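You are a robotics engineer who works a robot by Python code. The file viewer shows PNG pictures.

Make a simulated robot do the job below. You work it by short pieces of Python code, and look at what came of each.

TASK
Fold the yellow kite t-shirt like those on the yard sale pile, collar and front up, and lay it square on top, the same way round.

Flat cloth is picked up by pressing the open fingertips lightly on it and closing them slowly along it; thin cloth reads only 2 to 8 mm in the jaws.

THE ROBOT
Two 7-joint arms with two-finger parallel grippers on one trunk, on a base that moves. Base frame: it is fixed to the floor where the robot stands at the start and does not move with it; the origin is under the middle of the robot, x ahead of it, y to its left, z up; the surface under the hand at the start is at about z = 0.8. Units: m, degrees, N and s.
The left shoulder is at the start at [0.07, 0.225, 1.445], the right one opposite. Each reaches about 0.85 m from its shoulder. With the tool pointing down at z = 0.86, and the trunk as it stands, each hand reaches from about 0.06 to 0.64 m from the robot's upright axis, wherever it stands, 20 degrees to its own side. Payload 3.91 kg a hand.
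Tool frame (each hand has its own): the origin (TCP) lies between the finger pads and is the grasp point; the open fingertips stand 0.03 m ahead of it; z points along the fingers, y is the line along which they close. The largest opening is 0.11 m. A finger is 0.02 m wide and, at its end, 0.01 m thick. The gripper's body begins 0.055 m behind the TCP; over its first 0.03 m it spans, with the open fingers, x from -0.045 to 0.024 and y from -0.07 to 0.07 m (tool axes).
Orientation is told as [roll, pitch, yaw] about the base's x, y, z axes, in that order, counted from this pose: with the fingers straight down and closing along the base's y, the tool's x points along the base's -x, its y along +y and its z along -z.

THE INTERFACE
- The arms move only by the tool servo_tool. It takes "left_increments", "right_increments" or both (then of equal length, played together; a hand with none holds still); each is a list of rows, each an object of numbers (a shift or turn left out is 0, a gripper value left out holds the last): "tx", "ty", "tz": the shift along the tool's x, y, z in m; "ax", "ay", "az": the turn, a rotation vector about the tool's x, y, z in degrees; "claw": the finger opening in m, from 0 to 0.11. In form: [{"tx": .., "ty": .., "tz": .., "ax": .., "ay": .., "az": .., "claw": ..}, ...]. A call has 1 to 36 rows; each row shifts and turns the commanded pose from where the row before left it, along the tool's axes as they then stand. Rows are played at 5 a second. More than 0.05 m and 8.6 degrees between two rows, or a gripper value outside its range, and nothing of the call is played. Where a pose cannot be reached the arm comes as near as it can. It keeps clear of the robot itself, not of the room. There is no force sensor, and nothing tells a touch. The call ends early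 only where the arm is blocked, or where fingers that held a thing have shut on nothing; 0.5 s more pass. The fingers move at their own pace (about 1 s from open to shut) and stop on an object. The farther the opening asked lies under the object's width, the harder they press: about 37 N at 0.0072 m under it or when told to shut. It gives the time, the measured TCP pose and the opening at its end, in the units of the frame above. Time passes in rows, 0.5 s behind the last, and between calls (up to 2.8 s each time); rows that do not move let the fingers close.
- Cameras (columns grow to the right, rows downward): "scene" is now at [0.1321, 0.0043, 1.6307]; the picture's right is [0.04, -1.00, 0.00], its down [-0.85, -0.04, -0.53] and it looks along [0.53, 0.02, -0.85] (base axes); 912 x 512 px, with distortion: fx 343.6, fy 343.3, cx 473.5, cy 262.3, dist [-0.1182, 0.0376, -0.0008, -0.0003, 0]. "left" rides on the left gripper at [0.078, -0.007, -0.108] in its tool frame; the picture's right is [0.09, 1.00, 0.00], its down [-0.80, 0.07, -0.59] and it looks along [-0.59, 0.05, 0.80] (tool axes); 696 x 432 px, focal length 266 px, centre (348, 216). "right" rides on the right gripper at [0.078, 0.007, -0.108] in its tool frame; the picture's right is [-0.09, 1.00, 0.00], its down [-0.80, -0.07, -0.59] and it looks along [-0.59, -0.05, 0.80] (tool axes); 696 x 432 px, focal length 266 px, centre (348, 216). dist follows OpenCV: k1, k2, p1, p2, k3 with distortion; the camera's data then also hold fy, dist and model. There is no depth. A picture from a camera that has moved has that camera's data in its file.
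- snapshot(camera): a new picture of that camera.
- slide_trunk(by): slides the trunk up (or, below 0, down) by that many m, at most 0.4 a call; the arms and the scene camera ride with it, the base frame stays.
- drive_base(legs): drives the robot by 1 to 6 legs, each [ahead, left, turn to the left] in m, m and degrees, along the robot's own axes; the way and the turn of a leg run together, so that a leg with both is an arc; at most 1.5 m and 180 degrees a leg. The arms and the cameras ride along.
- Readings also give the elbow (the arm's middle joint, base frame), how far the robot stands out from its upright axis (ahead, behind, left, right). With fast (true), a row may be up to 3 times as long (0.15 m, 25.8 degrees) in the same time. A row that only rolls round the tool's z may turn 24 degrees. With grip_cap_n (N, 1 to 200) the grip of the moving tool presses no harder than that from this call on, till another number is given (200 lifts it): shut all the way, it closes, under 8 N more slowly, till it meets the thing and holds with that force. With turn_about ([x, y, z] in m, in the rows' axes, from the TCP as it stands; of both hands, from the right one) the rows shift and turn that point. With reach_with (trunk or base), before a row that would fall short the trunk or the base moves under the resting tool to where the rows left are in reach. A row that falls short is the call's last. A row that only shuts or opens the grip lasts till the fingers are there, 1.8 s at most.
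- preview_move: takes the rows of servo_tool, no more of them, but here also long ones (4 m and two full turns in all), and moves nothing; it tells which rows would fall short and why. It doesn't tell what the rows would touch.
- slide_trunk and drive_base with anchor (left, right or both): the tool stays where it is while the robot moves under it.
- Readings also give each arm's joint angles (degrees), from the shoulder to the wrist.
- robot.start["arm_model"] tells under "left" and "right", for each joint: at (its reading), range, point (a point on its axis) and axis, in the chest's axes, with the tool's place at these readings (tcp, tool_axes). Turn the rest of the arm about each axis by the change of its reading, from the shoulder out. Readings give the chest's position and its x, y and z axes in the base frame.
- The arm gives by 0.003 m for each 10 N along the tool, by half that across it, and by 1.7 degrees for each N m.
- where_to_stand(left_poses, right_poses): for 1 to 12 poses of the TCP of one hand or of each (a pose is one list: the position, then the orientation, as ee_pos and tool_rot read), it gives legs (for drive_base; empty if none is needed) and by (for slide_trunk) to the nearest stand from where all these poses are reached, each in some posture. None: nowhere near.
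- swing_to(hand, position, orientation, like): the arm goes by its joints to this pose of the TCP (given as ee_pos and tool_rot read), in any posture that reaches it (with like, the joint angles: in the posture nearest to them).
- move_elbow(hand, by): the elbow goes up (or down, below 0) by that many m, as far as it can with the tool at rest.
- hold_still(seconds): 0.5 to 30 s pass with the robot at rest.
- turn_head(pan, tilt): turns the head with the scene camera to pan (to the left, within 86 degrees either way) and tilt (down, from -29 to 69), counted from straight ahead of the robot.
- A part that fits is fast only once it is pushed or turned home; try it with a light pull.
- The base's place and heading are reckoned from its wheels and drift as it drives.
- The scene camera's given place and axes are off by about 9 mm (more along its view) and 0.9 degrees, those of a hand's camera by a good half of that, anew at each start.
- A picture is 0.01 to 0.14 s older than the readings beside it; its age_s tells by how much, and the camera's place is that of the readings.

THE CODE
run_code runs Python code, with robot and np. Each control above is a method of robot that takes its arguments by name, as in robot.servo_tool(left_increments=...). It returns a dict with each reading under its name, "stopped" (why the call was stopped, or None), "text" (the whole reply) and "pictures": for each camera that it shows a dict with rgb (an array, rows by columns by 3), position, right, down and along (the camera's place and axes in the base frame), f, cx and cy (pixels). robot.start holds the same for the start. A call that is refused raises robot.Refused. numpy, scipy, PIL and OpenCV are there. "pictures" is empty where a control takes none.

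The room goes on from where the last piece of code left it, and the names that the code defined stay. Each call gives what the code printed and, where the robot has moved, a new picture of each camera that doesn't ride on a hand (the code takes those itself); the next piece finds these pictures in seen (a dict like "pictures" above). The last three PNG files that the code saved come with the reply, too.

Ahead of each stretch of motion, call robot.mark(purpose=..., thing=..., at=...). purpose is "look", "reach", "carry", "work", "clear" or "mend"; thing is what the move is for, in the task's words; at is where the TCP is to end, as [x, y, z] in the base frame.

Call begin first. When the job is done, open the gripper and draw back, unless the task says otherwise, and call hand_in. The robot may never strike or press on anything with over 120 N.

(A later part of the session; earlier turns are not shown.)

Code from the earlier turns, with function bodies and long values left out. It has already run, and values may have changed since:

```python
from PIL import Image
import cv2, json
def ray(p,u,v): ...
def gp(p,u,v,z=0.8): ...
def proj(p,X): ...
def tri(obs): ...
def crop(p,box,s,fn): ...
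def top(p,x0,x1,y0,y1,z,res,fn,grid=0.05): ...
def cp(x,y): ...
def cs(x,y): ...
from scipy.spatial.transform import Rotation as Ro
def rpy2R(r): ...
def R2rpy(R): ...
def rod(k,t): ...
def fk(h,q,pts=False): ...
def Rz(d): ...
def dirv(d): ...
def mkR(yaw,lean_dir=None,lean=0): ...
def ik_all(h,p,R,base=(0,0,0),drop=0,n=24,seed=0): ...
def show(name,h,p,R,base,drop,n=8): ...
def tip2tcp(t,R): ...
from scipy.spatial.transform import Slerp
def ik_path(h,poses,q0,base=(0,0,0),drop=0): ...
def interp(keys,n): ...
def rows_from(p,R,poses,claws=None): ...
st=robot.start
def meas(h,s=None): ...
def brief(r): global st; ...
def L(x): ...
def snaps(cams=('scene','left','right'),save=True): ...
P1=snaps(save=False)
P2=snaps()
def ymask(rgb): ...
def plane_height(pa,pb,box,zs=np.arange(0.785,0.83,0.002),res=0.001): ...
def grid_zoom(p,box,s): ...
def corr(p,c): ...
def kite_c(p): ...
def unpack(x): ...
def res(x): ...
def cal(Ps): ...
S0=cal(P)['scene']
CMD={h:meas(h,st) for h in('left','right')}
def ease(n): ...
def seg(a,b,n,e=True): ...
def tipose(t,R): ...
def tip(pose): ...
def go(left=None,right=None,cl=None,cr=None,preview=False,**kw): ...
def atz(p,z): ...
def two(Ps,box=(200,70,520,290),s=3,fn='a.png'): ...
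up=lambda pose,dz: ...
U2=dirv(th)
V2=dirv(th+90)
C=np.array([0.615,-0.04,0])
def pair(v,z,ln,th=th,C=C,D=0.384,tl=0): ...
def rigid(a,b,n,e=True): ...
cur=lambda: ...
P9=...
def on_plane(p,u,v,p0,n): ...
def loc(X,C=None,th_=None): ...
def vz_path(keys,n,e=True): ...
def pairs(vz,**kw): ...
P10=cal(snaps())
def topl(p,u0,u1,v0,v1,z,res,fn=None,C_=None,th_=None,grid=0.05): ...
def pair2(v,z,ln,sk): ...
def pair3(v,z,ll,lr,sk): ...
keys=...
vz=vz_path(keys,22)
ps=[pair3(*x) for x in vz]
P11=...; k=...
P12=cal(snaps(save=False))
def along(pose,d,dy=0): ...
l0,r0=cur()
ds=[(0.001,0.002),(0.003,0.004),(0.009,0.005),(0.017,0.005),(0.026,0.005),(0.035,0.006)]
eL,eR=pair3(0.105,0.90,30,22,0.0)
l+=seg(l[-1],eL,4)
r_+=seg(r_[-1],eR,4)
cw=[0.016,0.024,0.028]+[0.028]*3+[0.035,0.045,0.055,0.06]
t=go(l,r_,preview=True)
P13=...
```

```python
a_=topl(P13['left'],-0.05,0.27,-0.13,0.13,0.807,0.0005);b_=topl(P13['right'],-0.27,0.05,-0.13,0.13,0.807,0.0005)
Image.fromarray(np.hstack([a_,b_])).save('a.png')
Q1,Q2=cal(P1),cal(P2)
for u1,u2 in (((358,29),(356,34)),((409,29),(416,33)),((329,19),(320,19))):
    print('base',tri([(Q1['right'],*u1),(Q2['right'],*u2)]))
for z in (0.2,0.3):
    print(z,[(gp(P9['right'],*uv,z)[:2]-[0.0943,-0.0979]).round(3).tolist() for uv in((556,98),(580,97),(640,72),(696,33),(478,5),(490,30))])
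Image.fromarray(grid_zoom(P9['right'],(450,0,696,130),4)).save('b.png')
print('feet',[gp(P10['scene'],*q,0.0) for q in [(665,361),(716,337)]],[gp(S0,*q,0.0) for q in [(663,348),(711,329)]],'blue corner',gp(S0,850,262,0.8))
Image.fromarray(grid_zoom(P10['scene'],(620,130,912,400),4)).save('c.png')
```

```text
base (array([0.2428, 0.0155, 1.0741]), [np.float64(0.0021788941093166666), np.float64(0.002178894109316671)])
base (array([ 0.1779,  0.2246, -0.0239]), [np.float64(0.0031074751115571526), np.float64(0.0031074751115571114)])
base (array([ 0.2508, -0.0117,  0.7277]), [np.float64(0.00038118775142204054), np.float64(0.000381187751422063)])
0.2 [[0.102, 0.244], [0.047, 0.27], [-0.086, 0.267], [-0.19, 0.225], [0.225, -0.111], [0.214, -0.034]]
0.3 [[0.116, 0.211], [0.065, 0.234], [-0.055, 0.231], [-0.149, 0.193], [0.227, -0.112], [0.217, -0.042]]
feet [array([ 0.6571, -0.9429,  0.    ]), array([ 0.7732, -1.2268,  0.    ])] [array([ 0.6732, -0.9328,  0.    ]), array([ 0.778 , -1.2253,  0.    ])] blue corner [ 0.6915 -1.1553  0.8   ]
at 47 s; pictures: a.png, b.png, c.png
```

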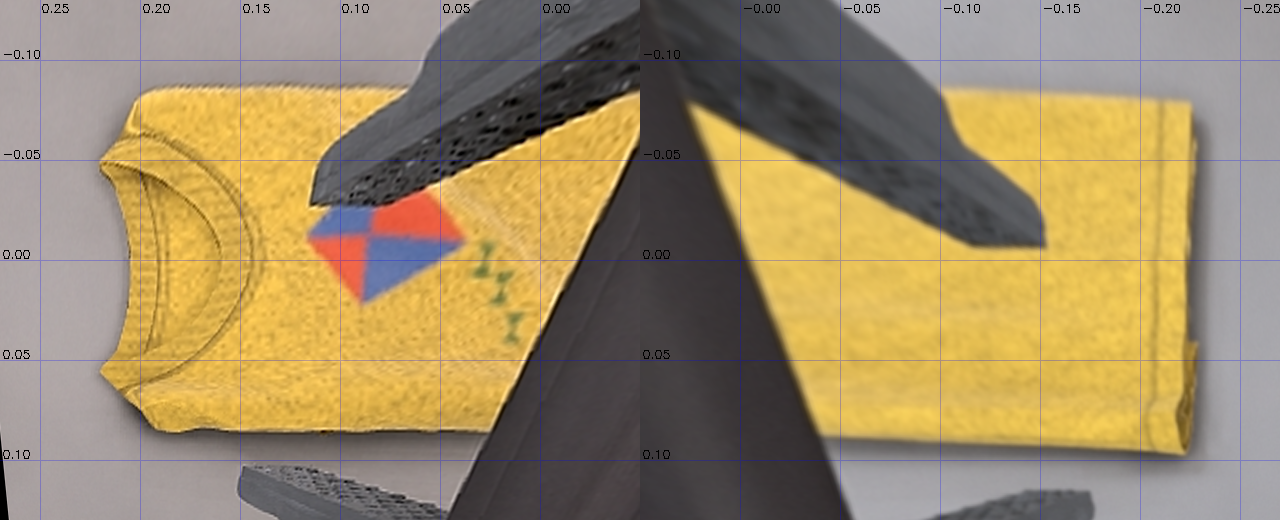

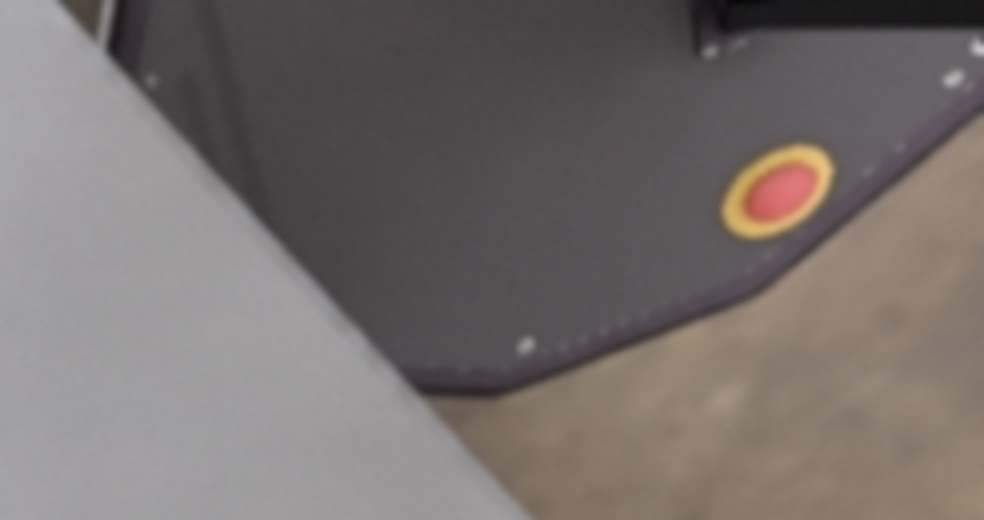

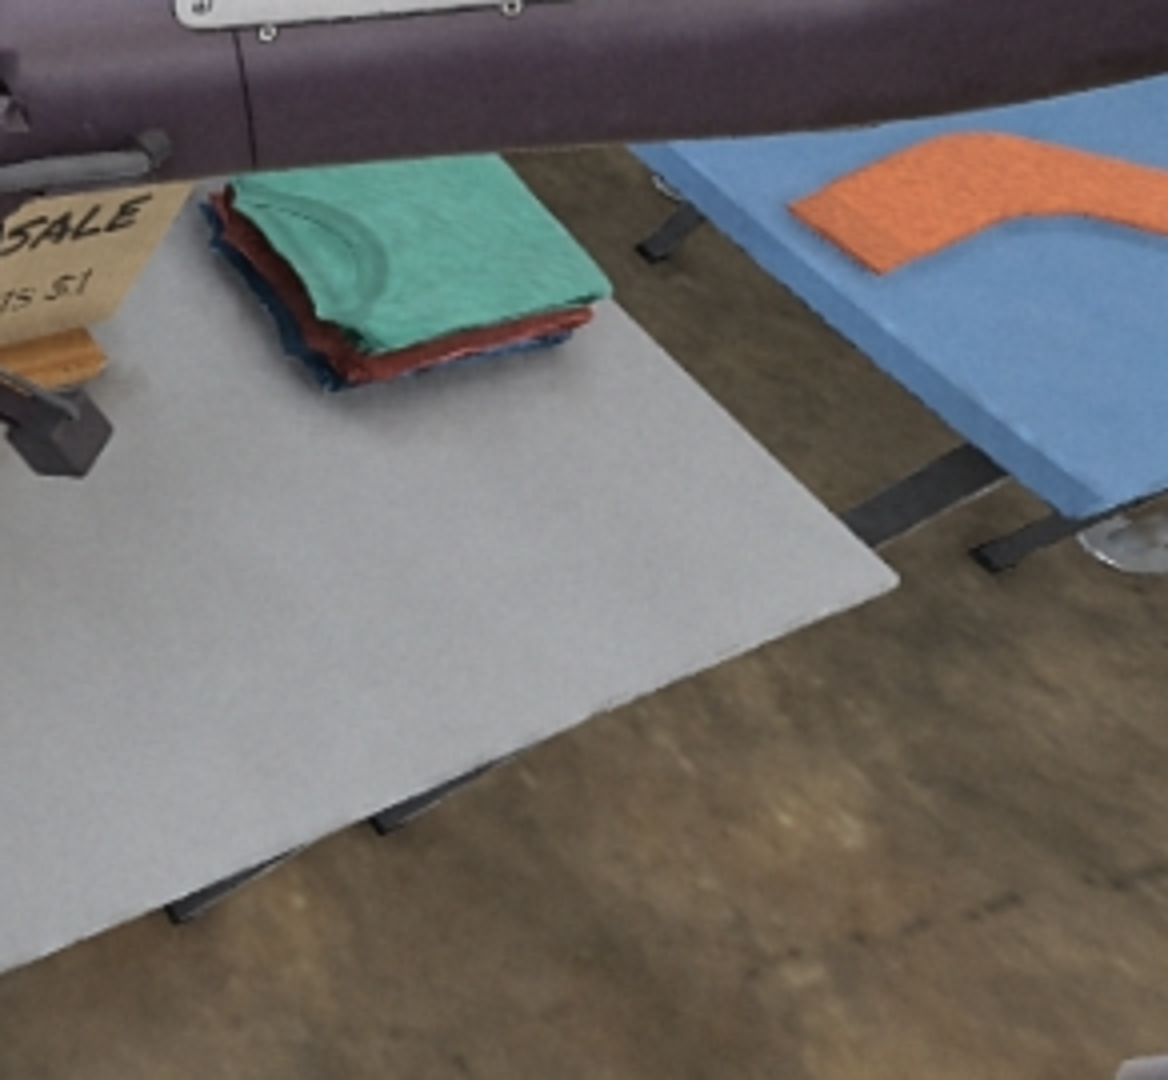

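```python
def Rtilt(R,deg): return R@rod(np.array([0,1.,0]),np.radians(deg))   # about the closing axis
def pairB(m,ax,lean,tl=14,tr=0,Dd=0.125):
    """hands on a cross crease; m tip middle, ax heading hem->collar, lean toward the hem side; tl/tr: hand body tilts toward +V (left hand's side)"""
    Vv=dirv(ax+90);Lm=rod(np.cross([0,0,1],dirv(ax+180)),np.radians(lean))
    RLh=Lm@mkR(ax-90,ax+90,tl);RRh=Lm@mkR(ax+90,ax+90,tr)
    return tipose(m+Dd/2*Vv,RLh),tipose(m-Dd/2*Vv,RRh)
def segdist(a,b,c,d):
    t=np.linspace(0,1,15)[:,None];return np.min(np.linalg.norm((a+(b-a)*t)[:,None]-(c+(d-c)*t)[None],axis=-1))
def clearance(qL,qR):
    def caps(h,q):
        p,T,J,A=fk(h,q,True)
        return [(J[1],J[3],.055),(J[3],J[4],.04),(J[4],J[5],.047),(J[5],p-0.07*T[:,2],.045)]
    return min(segdist(a,b,c,d)-r-s for a,b,r in caps('left',qL) for c,d,s in caps('right',qR))
gm=C-0.012*U2+0.002*V2+[0,0,0.805]
bs=(0.0943,-0.0979,0)
for tl,tr in((14,0),(18,6),(10,0)):
    g=pairB(gm,63.5,0,tl,tr)
    a=ik_path('left',[g[0]]*3,[80,50,-115,80,-40,-10,110],bs,0.142)[-1];b=ik_path('right',[g[1]]*3,[75,10,-115,50,-60,-10,10],bs,0.142)[-1]
    print(tl,tr,a[0].round(0),round(a[1],2),b[0].round(0),round(b[1],2),round(clearance(a[0],b[0]),3))
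qgL,qgR=a[0],b[0]
PC=np.array([0.886,-0.7475,0]);PA=108.1;PU=dirv(PA)
nT=dirv(21.6);lT=dirv(111.6)
keysB=[pairB(PC+0.13*PU+[0,0,1.06],PA,25,16,4),pairB(PC+0.03*PU+[0,0,0.96],PA,32,16,4),pairB(PC-0.08*PU+[0,0,0.87],PA,42,16,4),pairB(PC-0.125*PU+[0,0,0.93],PA,38,16,4)]
for drop in (0.142,0.2):
 for aa,bb in((-0.045,-1.12),(-0.035,-1.2),(-0.02,-1.26)):
  for phi in (30,40,50):
    p=aa*nT+bb*lT;b_=(p[0],p[1],phi)
    A=ik_path('left',[keysB[0][0]]+[k[0] for k in keysB],qgL,b_,drop)[1:];B=ik_path('right',[keysB[0][1]]+[k[1] for k in keysB],qgR,b_,drop)[1:]
    print(drop,aa,bb,phi,'L',[(round(x[1],1),round(x[2])) for x in A].__repr__().replace('np.float64',''),'R',[(round(x[1],1),round(x[2])) for x in B].__repr__().replace('np.float64',''),'clr',round(min(clearance(x[0],y[0]) for x,y in zip(A,B)),3))
```

```text
14 0 [  68.   32. -102.   95.  -54.  -28.  119.] 0.0 [  75.  -19. -132.   24.  -59.   26.   -9.] 0.02 0.054
18 6 [  65.   35. -102.   98.  -49.  -32.  115.] 0.0 [  72.  -13. -108.   29.  -66.   -3.  -18.] 0.01 0.055
10 0 [  70.   29. -104.   91.  -58.  -24.  121.] 0.0 [  75.  -19. -132.   24.  -59.   26.   -9.] 0.02 0.036
0.142 -0.045 -1.12 30 L [((0.0), 10), ((0.0), 6), ((0.0), 0), ((0.0), 1)] R [((0.0), 4), ((0.0), 24), ((0.0), 30), ((0.0), 34)] clr -0.003
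0.142 -0.045 -1.12 40 L [((0.0), 11), ((0.0), 0), ((1.6), 0), ((2.9), 0)] R [((0.0), 27), ((0.0), 40), ((0.0), 44), ((0.0), 45)] clr 0.033
0.142 -0.045 -1.12 50 L [((0.0), 10), ((3.0), 0), ((5.6), 0), ((7.1), 0)] R [((0.0), 27), ((0.0), 41), ((0.0), 42), ((0.0), 46)] clr 0.056
0.142 -0.035 -1.2 30 L [((0.0), 10), ((0.0), 8), ((1.4), 0), ((2.4), 0)] R [((3.1), 0), ((0.0), 16), ((0.0), 26), ((0.0), 31)] clr 0.017
0.142 -0.035 -1.2 40 L [((0.0), 12), ((0.0), 8), ((0.0), 1), ((0.0), 3)] R [((0.0), 7), ((0.0), 25), ((0.0), 31), ((0.0), 36)] clr 0.011
0.142 -0.035 -1.2 50 L [((0.0), 12), ((0.0), 3), ((0.2), 0), ((1.2), 0)] R [((0.0), 26), ((0.0), 42), ((0.0), 44), ((0.0), 47)] clr 0.047
0.142 -0.02 -1.26 30 L [((0.0), 10), ((0.0), 9), ((0.0), 1), ((0.0), 1)] R [((6.6), 0), ((0.0), 6), ((0.0), 27), ((0.0), 33)] clr 0.007
0.142 -0.02 -1.26 40 L [((0.0), 12), ((0.0), 10), ((0.8), 0), ((2.1), 0)] R [((1.5), 0), ((0.0), 19), ((0.0), 27), ((0.0), 33)] clr 0.021
0.142 -0.02 -1.26 50 L [((0.0), 13), ((0.0), 10), ((0.0), 2), ((0.0), 3)] R [((0.0), 15), ((0.0), 34), ((0.0), 37), ((0.0), 41)] clr 0.028
0.2 -0.045 -1.12 30 L [((0.0), 10), ((0.0), 7), ((6.1), 0), ((7.2), 0)] R [((0.0), 5), ((0.0), 23), ((0.0), 29), ((0.0), 34)] clr -0.001
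0.2 -0.045 -1.12 40 L [((0.0), 11), ((0.0), 0), ((0.7), 0), ((2.7), 0)] R [((0.0), 24), ((0.0), 37), ((0.0), 43), ((0.0), 40)] clr 0.029
0.2 -0.045 -1.12 50 L [((0.0), 9), ((3.2), 0), ((4.9), 0), ((7.1), 0)] R [((0.0), 23), ((0.0), 37), ((0.0), 40), ((0.0), 40)] clr 0.054
0.2 -0.035 -1.2 30 L [((0.0), 10), ((0.0), 9), ((1.4), 0), ((2.2), 0)] R [((3.0), 0), ((0.0), 16), ((0.0), 24), ((0.0), 30)] clr 0.025
0.2 -0.035 -1.2 40 L [((0.0), 12), ((0.0), 9), ((4.6), 0), ((5.8), 0)] R [((0.0), 7), ((0.0), 25), ((0.0), 30), ((0.0), 35)] clr 0.011
0.2 -0.035 -1.2 50 L [((0.0), 12), ((0.0), 2), ((0.0), 0), ((1.1), 0)] R [((0.0), 23), ((0.0), 37), ((0.0), 42), ((0.0), 43)] clr 0.043
0.2 -0.02 -1.26 30 L [((0.0), 9), ((0.0), 9), ((0.0), 2), ((0.0), 2)] R [((6.5), 0), ((0.0), 9), ((0.0), 27), ((0.0), 33)] clr 0.018
0.2 -0.02 -1.26 40 L [((0.0), 11), ((0.0), 10), ((1.1), 0), ((2.0), 0)] R [((1.4), 0), ((0.0), 19), ((0.0), 26), ((0.0), 33)] clr 0.02
0.2 -0.02 -1.26 50 L [((0.0), 13), ((0.0), 10), ((3.9), 0), ((5.3), 0)] R [((0.0), 14), ((0.0), 32), ((0.0), 35), ((0.0), 40)] clr 0.023
at 47 s; pictures: none, as the robot has not moved
```

```python
def pairC(m,ax,ll,lr,tl=16,tr=4,Dd=0.125): return pairB(m,ax,ll,tl,tr,Dd)[0],pairB(m,ax,lr,tl,tr,Dd)[1]
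def evalstand(aa,bb,phi,drop,ll,tl=16,tr=4,verbose=False):
    p=aa*nT+bb*lT;b_=(p[0],p[1],phi)
    kB=[pairC(PC+0.13*PU+[0,0,1.06],PA,5,30,tl,tr),pairC(PC+0.03*PU+[0,0,0.96],PA,ll*.5,35,tl,tr),pairC(PC-0.08*PU+[0,0,0.87],PA,ll,42,tl,tr),pairC(PC-0.115*PU+[0,0,0.92],PA,ll,38,tl,tr)]
    A=ik_path('left',[kB[0][0]]*2+[k[0] for k in interp2(kB)],qgL,b_,drop)[2::2];B=ik_path('right',[kB[0][1]]*2+[k[1] for k in interp2(kB)],qgR,b_,drop)[2::2]
    f=lambda X:' '.join(f'{x[2]:.0f}' if x[1]<.15 else f'X{x[1]:.1f}' for x in X)
    print(drop,aa,bb,phi,ll,'| L',f(A),'| R',f(B),'| clr',round(min(clearance(x[0],y[0]) for x,y in zip(A,B)),3),A[2][0].round(0),B[0][0].round(0))
def interp2(kB):
    l=[kB[0][0]]+interp([k[0] for k in kB],2);r=[kB[0][1]]+interp([k[1] for k in kB],2);return list(zip(l,r))
for drop in (0.07,0.142):
  for aa,bb,phi in((-0.045,-1.12,35),(-0.04,-1.17,40),(-0.035,-1.2,45),(-0.02,-1.26,50),(-0.02,-1.28,60)):
    for ll in (28,38): evalstand(aa,bb,phi,drop,ll)
```

```text
0.07 -0.045 -1.12 35 28 | L 17 15 0 1 | R 19 41 44 47 | clr 0.057 [ 49. -23. -74.  31. -47. -74.  90.] [  89.   -4. -109.   32.  -48.   27.  -23.]
0.07 -0.045 -1.12 35 38 | L 17 12 X0.8 X1.4 | R 19 41 44 47 | clr 0.058 [ 41. -23. -78.  34.  -4. -87.  51.] [  89.   -4. -109.   32.  -48.   27.  -23.]
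0.07 -0.04 -1.17 40 28 | L 18 17 1 4 | R 19 43 49 50 | clr 0.057 [ 53. -22. -82.  32. -57. -67.  99.] [  88.   -4. -110.   30.  -48.   26.  -20.]
0.07 -0.04 -1.17 40 38 | L 18 14 0 0 | R 19 43 49 50 | clr 0.056 [ 45. -23. -79.  33. -26. -83.  68.] [  88.   -4. -110.   30.  -48.   26.  -20.]
0.07 -0.035 -1.2 45 28 | L 19 18 1 4 | R 24 47 50 52 | clr 0.057 [ 52. -22. -84.  34. -55. -66.  95.] [  88.    1. -106.   34.  -49.   21.  -19.]
0.07 -0.035 -1.2 45 38 | L 19 15 0 0 | R 24 47 50 52 | clr 0.056 [ 45. -23. -82.  34. -26. -81.  66.] [  88.    1. -106.   34.  -49.   21.  -19.]
0.07 -0.02 -1.26 50 28 | L 20 20 5 7 | R 21 46 49 52 | clr 0.057 [ 57. -18. -93.  41. -62. -57. 104.] [  88.   -2. -108.   29.  -48.   22.  -15.]
0.07 -0.02 -1.26 50 38 | L 20 18 2 6 | R 21 46 49 52 | clr 0.056 [ 50. -21. -88.  36. -50. -74.  88.] [  88.   -2. -108.   29.  -48.   22.  -15.]
0.07 -0.02 -1.28 60 28 | L 20 15 0 2 | R 35 48 49 53 | clr 0.057 [ 49. -23. -85.  37. -40. -66.  72.] [  89.   17. -103.   47.  -49.   12.  -11.]
0.07 -0.02 -1.28 60 38 | L 20 13 X0.4 X0.5 | R 35 48 49 53 | clr 0.058 [ 41. -23. -87.  39.  -3. -77.  37.] [  89.   17. -103.   47.  -49.   12.  -11.]
0.142 -0.045 -1.12 35 28 | L 16 14 0 1 | R 21 41 48 42 | clr 0.057 [ 53. -23. -64.  37. -73. -83. 108.] [  97.   -2. -108.   36.  -53.   30.  -21.]
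0.142 -0.045 -1.12 35 38 | L 16 12 0 X0.2 | R 21 41 48 42 | clr 0.056 [ 47. -23. -66.  40. -43. -96.  80.] [  97.   -2. -108.   36.  -53.   30.  -21.]
0.142 -0.04 -1.17 40 28 | L 17 15 0 3 | R 21 42 49 44 | clr 0.057 [ 62. -23. -83.  38. -82. -61. 122.] [  96.   -2. -108.   34.  -53.   28.  -18.]
0.142 -0.04 -1.17 40 38 | L 17 13 0 2 | R 21 42 49 44 | clr 0.056 [ 50. -23. -67.  39. -61. -92.  93.] [  96.   -2. -108.   34.  -53.   28.  -18.]
0.142 -0.035 -1.2 45 28 | L 18 16 0 3 | R 26 42 49 46 | clr 0.057 [ 62. -23. -85.  40. -80. -60. 118.] [  96.    3. -106.   39.  -54.   24.  -16.]
0.142 -0.035 -1.2 45 38 | L 18 14 0 2 | R 26 42 49 46 | clr 0.056 [ 50. -23. -71.  41. -60. -90.  91.] [  96.    3. -106.   39.  -54.   24.  -16.]
0.142 -0.02 -1.26 50 28 | L 18 18 2 X0.9 | R 23 43 49 48 | clr 0.058 [  75.  -21. -109.   51.  -78.  -34.  130.] [  96.    0. -107.   33.  -54.   23.  -13.]
0.142 -0.02 -1.26 50 38 | L 18 16 2 6 | R 23 43 49 48 | clr 0.056 [ 54. -21. -78.  43. -76. -81. 105.] [  96.    0. -107.   33.  -54.   23.  -13.]
0.142 -0.02 -1.28 60 28 | L 19 15 0 2 | R 30 44 48 51 | clr 0.057 [ 57. -23. -81.  44. -66. -67.  93.] [  97.   18. -104.   50.  -54.   15.   -8.]
0.142 -0.02 -1.28 60 38 | L 19 13 0 1 | R 30 44 48 51 | clr 0.056 [ 50. -23. -80.  46. -45. -84.  71.] [  97.   18. -104.   50.  -54.   15.   -8.]
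at 47 s; pictures: none, as the robot has not moved
```

```python
for drop in (0.0,0.07,0.142):
  for aa,bb,phi in((-0.03,-1.22,38),(-0.02,-1.26,42),(-0.02,-1.26,46),(-0.02,-1.31,52)):
    evalstand(aa,bb,phi,drop,32,18,8)
```

```text
0.0 -0.03 -1.22 38 32 | L 23 23 8 11 | R X0.6 24 30 44 | clr 0.052 [ 48. -15. -92.  32. -43. -63.  94.] [  77.  -22. -147.   10.  -18.   40.   13.]
0.0 -0.02 -1.26 42 32 | L 24 25 11 13 | R X0.9 25 36 45 | clr 0.052 [ 50. -12. -96.  37. -46. -60.  97.] [  77.  -22. -147.   10.  -19.   38.   15.]
0.0 -0.02 -1.26 46 32 | L 24 26 7 10 | R 8 32 41 46 | clr 0.052 [ 47. -16. -95.  33. -38. -62.  85.] [  81.  -15. -136.   17.  -27.   32.    6.]
0.0 -0.02 -1.31 52 32 | L 25 30 6 11 | R X0.5 29 39 45 | clr 0.052 [ 48. -17. -96.  32. -33. -58.  77.] [  78.  -15. -147.    9.  -19.   37.   19.]
0.07 -0.03 -1.22 38 32 | L 19 17 9 12 | R 5 32 40 45 | clr 0.052 [ 59. -14. -97.  43. -72. -57. 123.] [  89.  -18. -134.   21.  -31.   36.    4.]
0.07 -0.02 -1.26 42 32 | L 20 19 12 14 | R 4 31 39 45 | clr 0.052 [  60.  -11. -100.   49.  -71.  -55.  122.] [  88.  -19. -139.   19.  -28.   38.   11.]
0.07 -0.02 -1.26 46 32 | L 20 20 8 11 | R 14 41 45 50 | clr 0.052 [ 58. -15. -96.  45. -66. -59. 112.] [  88.   -9. -114.   25.  -44.   22.  -10.]
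0.07 -0.02 -1.31 52 32 | L 21 23 9 11 | R 12 35 41 47 | clr 0.052 [ 59. -14. -98.  45. -59. -57. 102.] [  88.  -11. -130.   20.  -35.   32.    5.]
0.142 -0.03 -1.22 38 32 | L 17 16 3 X0.6 | R 7 36 41 47 | clr 0.052 [  80.  -19. -120.   57.  -81.  -25.  148.] [  97.  -16. -126.   26.  -40.   36.   -1.]
0.142 -0.02 -1.26 42 32 | L 18 17 5 1 | R 6 34 40 46 | clr 0.052 [  81.  -16. -120.   62.  -79.  -28.  146.] [  97.  -17. -130.   24.  -38.   38.    5.]
0.142 -0.02 -1.26 46 32 | L 18 17 4 X0.6 | R 16 44 46 50 | clr 0.052 [  77.  -19. -115.   56.  -80.  -33.  139.] [  96.   -7. -110.   30.  -51.   23.  -10.]
0.142 -0.02 -1.31 52 32 | L 19 20 7 1 | R 14 38 42 48 | clr 0.052 [  75.  -16. -109.   55.  -76.  -40.  127.] [  96.   -9. -122.   23.  -45.   31.   -1.]
at 47 s; pictures: none, as the robot has not moved
```

```python
AX=62.3;TL,TR=14,4
gm=C-0.012*U2-0.001*V2
def grip2(zl,zr): return pairB(atz(gm,zl),AX,0,TL,TR,0.124)[0],pairB(atz(gm,zr),AX,0,TL,TR,0.124)[1]
g=grip2(0.820,0.817)
def arc(a,b,n,hz):
    """tip goes a->b, staying high and coming down late"""
    out=[];ts=ease(n);sl=Slerp([0,1],Ro.from_matrix([a[1],b[1]]));ta,tb=tip(a),tip(b)
    for t in ts:
        s=min(1,t/0.9);s=np.sin(s*np.pi/2)*0.35+0.65*s
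        p=ta+(tb-ta)*s;p[2]=ta[2]+(tb[2]-ta[2])*t**hz
        out.append(tipose(p,sl(min(1,t/0.93)).as_matrix()))
    return out
n=18
l=arc(CMD['left'],g[0],n,3);r_=arc(CMD['right'],g[1],n,3)
mx=lambda h,x:(max(np.linalg.norm([q['tx'],q['ty'],q['tz']]) for q in rows_from(*CMD[h],x)),max(np.linalg.norm([q['ax'],q['ay'],q['az']]) for q in rows_from(*CMD[h],x)))
print(mx('left',l),mx('right',r_))
lo_=grip2(0.80,0.80);hi_=grip2(1.06,1.06)
t=go(l+[lo_[0],hi_[0]],r_+[lo_[1],hi_[1]],preview=True)
A=ik_path('left',l,st['left_joint angles'],bs,0.142);B=ik_path('right',r_,st['right_joint angles'],bs,0.142)
print([round(clearance(x[0],y[0]),3) for x,y in zip(A,B)])
```

```text
(np.float64(0.017553612696201707), np.float64(7.272401321506843)) (np.float64(0.023013275210029927), np.float64(7.2934000207257474))
PREVIEW every row is in reach
[np.float64(0.234), np.float64(0.241), np.float64(0.234), np.float64(0.213), np.float64(0.188), np.float64(0.161), np.float64(0.132), np.float64(0.105), np.float64(0.082), np.float64(0.063), np.float64(0.051), np.float64(0.045), np.float64(0.044), np.float64(0.046), np.float64(0.051), np.float64(0.051), np.float64(0.051), np.float64(0.051)]
at 47 s; pictures: scene
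```

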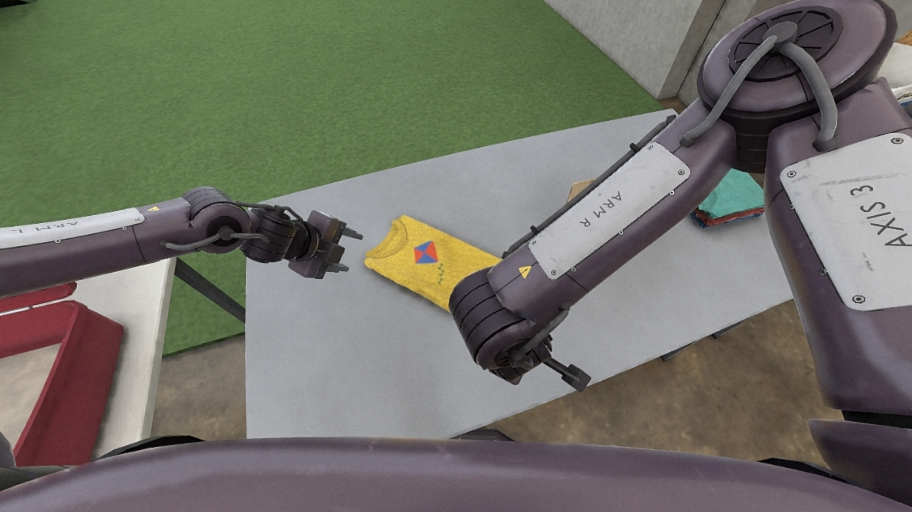

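```python
robot.mark(purpose='reach',thing='yellow kite t-shirt, middle line at both edges',at=L(g[0][0]))
cw=[0.07]*n
r=go(l,r_,cw,cw)
P14=cal(snaps())
```

```text
stopped None t 51.5 base [0.0943, -0.0979, 0.0] chest [0.0978, -0.0964, 1.3034] out [0.66, 0.26, 0.44, 0.29]
  left [0.55, -0.0187, 0.8497] [0.0, -14.2, -27.9] w 0.07 q [68.0, 32.7, -99.6, 96.4, -56.7, -28.2, 118.0] el [0.404, 0.273, 1.202]
  right [0.6636, -0.0789, 0.8475] [0.2, 4.0, 152.1] w 0.0697 q [79.8, -13.2, -127.1, 37.8, -59.2, 15.4, -2.2] el [0.443, -0.238, 1.241]
  err left [0.9 0.3 0.6] mm [-0.1 -0.2 -0.2]
  err right [0.1 0.1 0.6] mm [-0.2  0.1 -0.2]
at 52 s; pictures: scene, left.png, right.png
```

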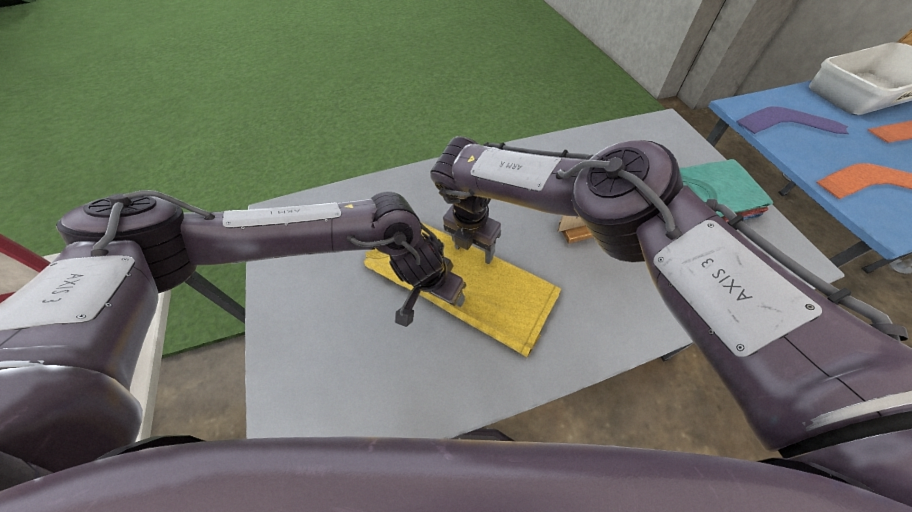

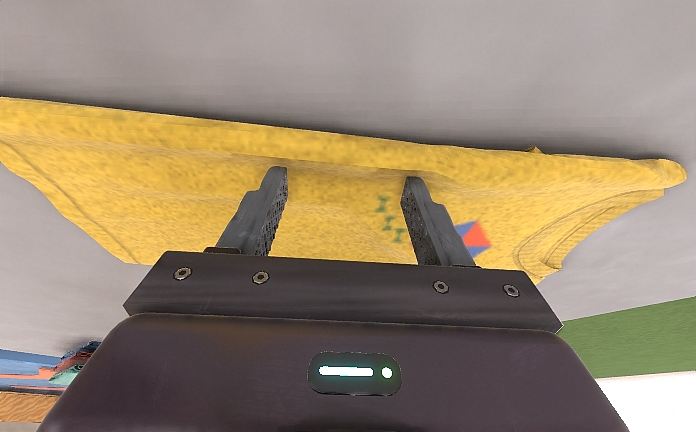

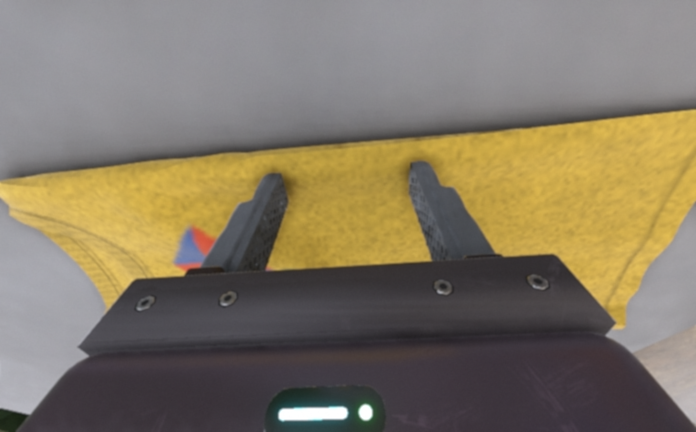

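```python
g=grip2(0.8045,0.8022)
robot.mark(purpose='work',thing='yellow kite t-shirt, pinch the middle line',at=L(g[0][0]))
r=go(seg(CMD['left'],g[0],3),seg(CMD['right'],g[1],3))
eL=meas('left',r)[0][2]-g[0][0][2];eR=meas('right',r)[0][2]-g[1][0][2]
print(eL,eR)
if 0.0018<eL<0.006 and 0.0018<eR<0.006:
    cw=[0.065,0.06,0.055,0.05,0.045,0.04,0.035]
    r=go([CMD['left']]*7,[CMD['right']]*7,cw,cw)
P15=cal(snaps(save=False));two(P15)
```

```text
stopped None t 52.5 base [0.0943, -0.0979, 0.0] chest [0.096, -0.0963, 1.3035] out [0.66, 0.26, 0.44, 0.29]
  left [0.5496, -0.0185, 0.8361] [0.0, -14.4, -27.9] w 0.0699 q [66.6, 32.1, -100.3, 94.4, -54.3, -28.5, 116.2] el [0.403, 0.27, 1.195]
  right [0.6639, -0.0784, 0.8349] [0.1, 4.1, 152.1] w 0.0694 q [76.2, -15.0, -125.8, 31.7, -59.9, 14.5, -6.0] el [0.436, -0.229, 1.224]
  err left [0.5 0.5 2.5] mm [-0.2 -0.4 -0.2]
  err right [0.4 0.6 2.8] mm [-0.1 -0.  -0.2]
0.0024911282117200395 0.0027730784922052054
stopped None t 57.1 base [0.0944, -0.0979, 0.0] chest [0.0965, -0.0966, 1.3033] out [0.66, 0.26, 0.44, 0.29]
  left [0.5495, -0.019, 0.8361] [-0.3, -14.3, -27.7] w 0.0342 q [66.5, 32.2, -100.1, 94.4, -54.4, -28.4, 116.2] el [0.402, 0.271, 1.195]
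  right [0.6637, -0.0785, 0.835] [0.0, 4.2, 152.1] w 0.0337 q [76.5, -14.6, -125.4, 32.5, -59.8, 14.0, -5.8] el [0.437, -0.231, 1.225]
  err left [ 0.4 -0.   2.5] mm [-0.4 -0.1 -0.1]
  err right [0.2 0.5 2.9] mm [-0.1 -0.2 -0.2]
at 57 s; pictures: scene, a.png
```

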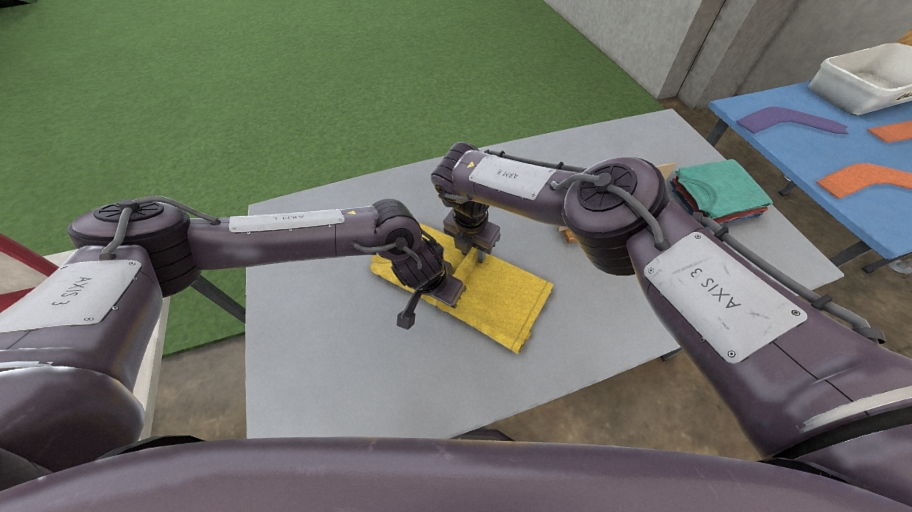

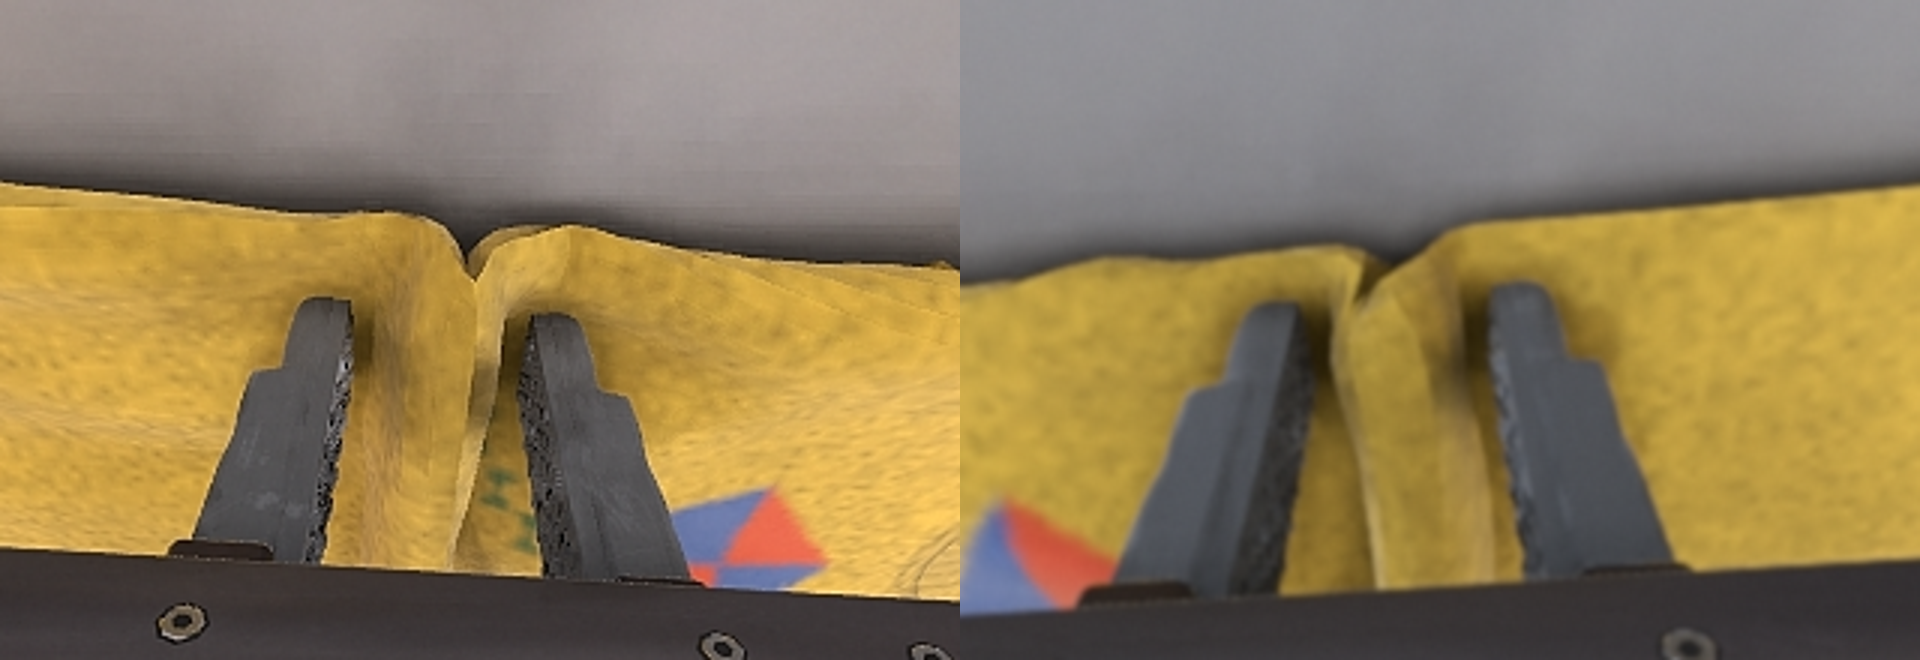

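```python
cw=[0.03,0.025,0.02,0.015,0.01,0.005,0.0]
r=go(seg(CMD['left'],up(CMD['left'],0.001),7),seg(CMD['right'],up(CMD['right'],0.001),7),cw,cw)
P16=cal(snaps(save=False));two(P16)
if min(st['left_grip_width'],st['right_grip_width'])>0.007:
    g=grip2(0.93,0.928)
    robot.mark(purpose='work',thing='yellow kite t-shirt, lift by the middle to fold it in half',at=L(g[0][0]))
    r=go(seg(CMD['left'],g[0],10),seg(CMD['right'],g[1],10))
    P17=cal(snaps(save=False));Image.fromarray(np.hstack([P17['left']['rgb'],P17['right']['rgb']])).save('b.png')
```

```text
stopped None t 64.6 base [0.0944, -0.0979, 0.0] chest [0.0965, -0.0965, 1.3033] out [0.66, 0.26, 0.44, 0.29]
  left [0.5497, -0.0191, 0.8368] [-0.1, -14.4, -27.8] w 0.0085 q [66.5, 32.2, -100.0, 94.5, -54.5, -28.6, 116.2] el [0.402, 0.271, 1.195]
  right [0.6635, -0.0785, 0.8352] [0.1, 4.2, 152.2] w 0.0069 q [76.5, -14.7, -125.5, 32.5, -60.0, 13.9, -5.9] el [0.437, -0.231, 1.225]
  err left [ 0.6 -0.1  2.2] mm [-0.3 -0.3 -0.1]
  err right [0.  0.5 2.1] mm [-0.2 -0.1 -0.1]
at 65 s; pictures: scene, a.png
```

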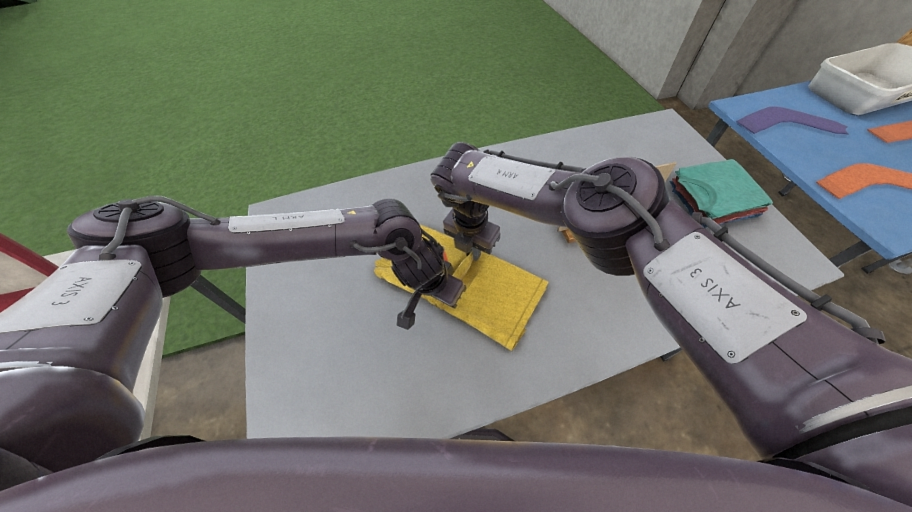

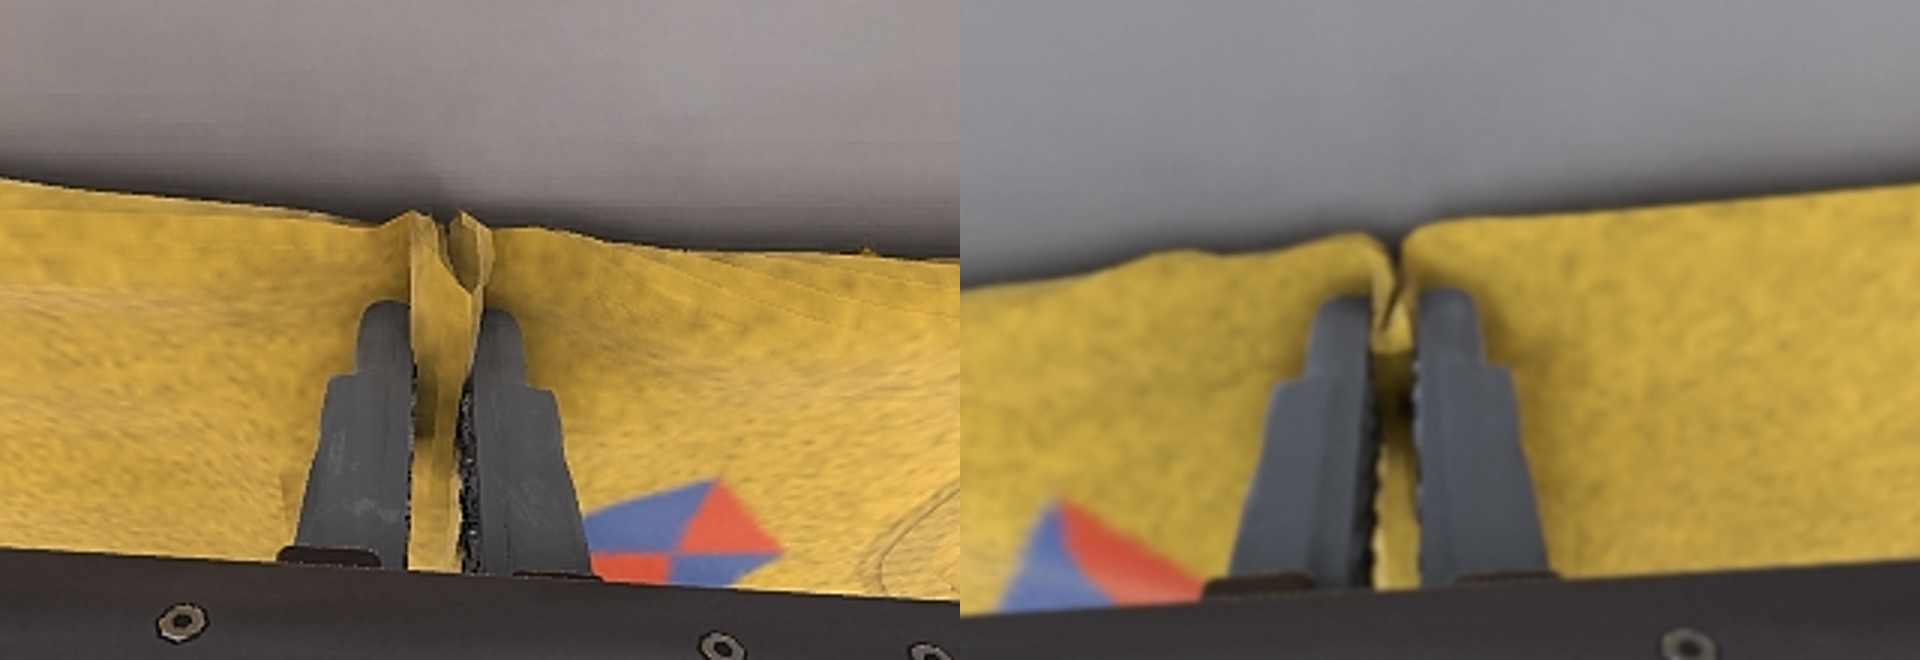

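```python
print('sign top',tri([(P9['right'],188,134),(P12['scene'],573,181.5)]),tri([(P10['right'],190,239),(P12['scene'],573,181.5)]))
def hang(m,ax,ll,lr): 
    a,b=pairC(m,ax,ll,lr,TL,TR,0.124);return (a[0]+[0,0,0.001],a[1]),(b[0]-[0,0,0.001],b[1])
g1=hang(atz(gm,1.03),AX,0,0);g2=hang(atz(gm,1.12),AX,0,10)
t=go([g1[0],g2[0]],[g1[1],g2[1]],preview=True)
robot.mark(purpose='work',thing='yellow kite t-shirt, lift by the middle to fold it in half',at=L(g1[0][0]))
r=go(seg(CMD['left'],g1[0],16),seg(CMD['right'],g1[1],16))
P17=cal(snaps())
```

```text
sign top (array([ 0.7843, -0.2939,  0.9354]), [np.float64(0.0009025340465936372), np.float64(0.0009025340465936974)]) (array([ 0.746 , -0.2797,  0.9724]), [np.float64(0.001193291392429071), np.float64(0.0011932913924291048)])
PREVIEW every row is in reach
stopped None t 68.3 base [0.0943, -0.0979, 0.0] chest [0.0977, -0.0966, 1.3043] out [0.65, 0.26, 0.45, 0.28]
  left [0.5489, -0.0181, 1.0601] [0.0, -14.2, -27.8] w 0.0085 q [104.0, 35.0, -102.9, 115.1, -72.0, -3.1, 142.0] el [0.412, 0.284, 1.362]
  right [0.6615, -0.0782, 1.0591] [0.1, 4.1, 152.2] w 0.0067 q [107.3, -4.1, -117.6, 62.2, -72.5, 24.2, 4.2] el [0.449, -0.283, 1.384]
  err left [-0.2  0.9 -0. ] mm [-0.1 -0.2 -0.1]
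  err right [-2.   0.8  0.2] mm [-0.1 -0.  -0.1]
at 69 s; pictures: scene, left.png, right.png
```

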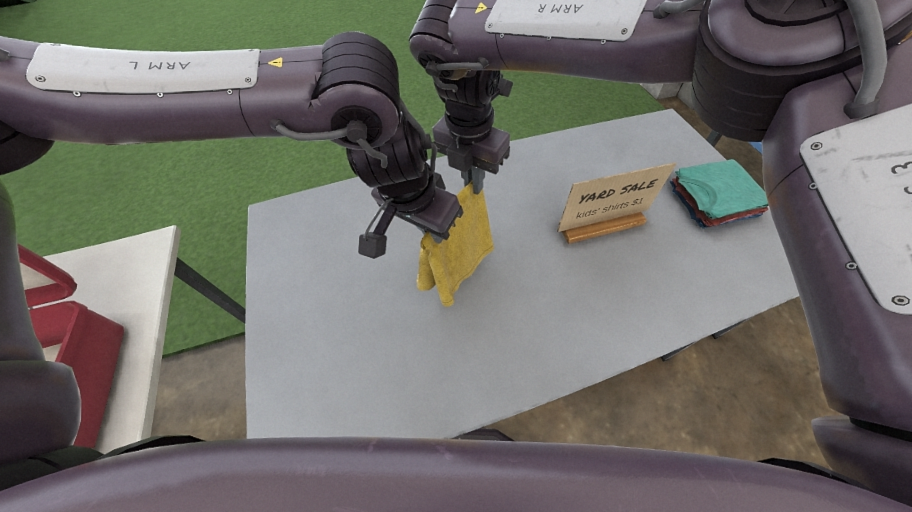

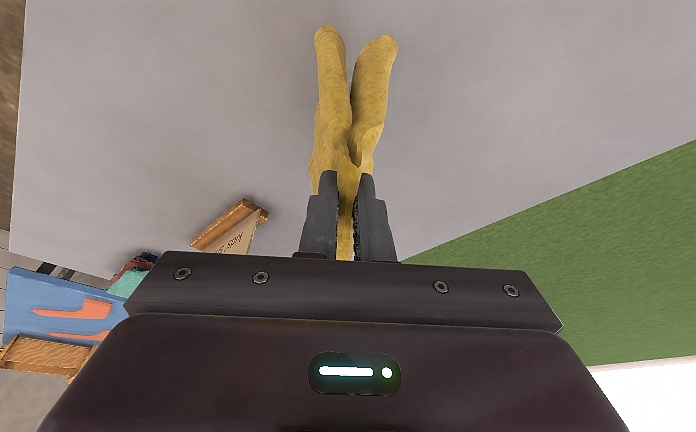

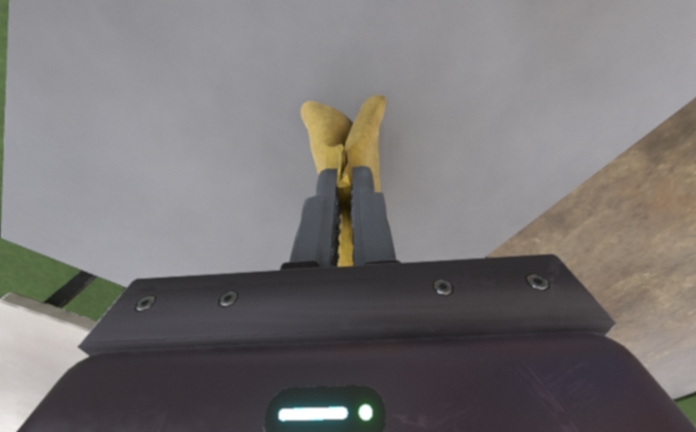

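```python
robot.mark(purpose='carry',thing='folded yellow kite t-shirt, up over the sign',at=L(g2[0][0]+[0,0,0.07]))
r=go(seg(CMD['left'],g2[0],7),seg(CMD['right'],g2[1],7))
r=robot.slide_trunk(by=0.07);brief(r)
CMD={h:meas(h,st) for h in('left','right')}
P18=cal(snaps(save=False))
ims=[top(p,-0.5,1.0,-1.8,0.2,0.0,0.003,None,0.25) for p in (S0,P18['scene'],P18['right'],P9['right'])]
for im in ims:
    for (x,y) in((0.094,-0.098),(0.2,-0.65),(0.445,-1.179)): cv2.circle(im,(int((0.2-y)/0.003),int((1.0-x)/0.003)),int(0.28/0.003),(255,0,0),1)
Image.fromarray(np.vstack([np.hstack(ims[:2]),np.hstack(ims[2:])])).save('a.png')
Image.fromarray(np.hstack([P18['left']['rgb'],P18['right']['rgb']])).save('b.png')
crop(P17['scene'],(390,160,530,320),6,'c.png')
```

```text
stopped None t 71.4 base [0.0943, -0.0979, 0.0] chest [0.0975, -0.0969, 1.3035] out [0.64, 0.26, 0.45, 0.32]
  left [0.5484, -0.0183, 1.1504] [0.0, -14.2, -27.8] w 0.0085 q [122.5, 34.0, -106.3, 116.1, -71.6, 13.2, 145.3] el [0.383, 0.28, 1.438]
  right [0.6598, -0.0838, 1.1492] [-9.9, 4.0, 151.5] w 0.0067 q [115.4, 7.7, -108.8, 74.4, -72.0, 23.1, 7.1] el [0.435, -0.344, 1.426]
  err left [-0.7  0.7  0.3] mm [-0.1 -0.2 -0.1]
  err right [-1.3 -0.2  0.7] mm [-0.1  0.  -0.1]
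stopped None t 72.9 base [0.0943, -0.0979, 0.0] chest [0.0981, -0.0969, 1.3736] out [0.64, 0.26, 0.45, 0.32]
  left [0.5487, -0.0189, 1.2187] [0.0, -14.2, -27.8] w 0.0085 q [122.7, 33.8, -106.9, 116.2, -71.1, 13.2, 145.5] el [0.383, 0.279, 1.509]
  right [0.6596, -0.0837, 1.2186] [-9.9, 4.0, 151.5] w 0.0067 q [115.6, 7.8, -109.2, 74.8, -71.5, 23.3, 7.5] el [0.435, -0.344, 1.497]
at 73 s; pictures: scene, a.png, b.png, c.png
```

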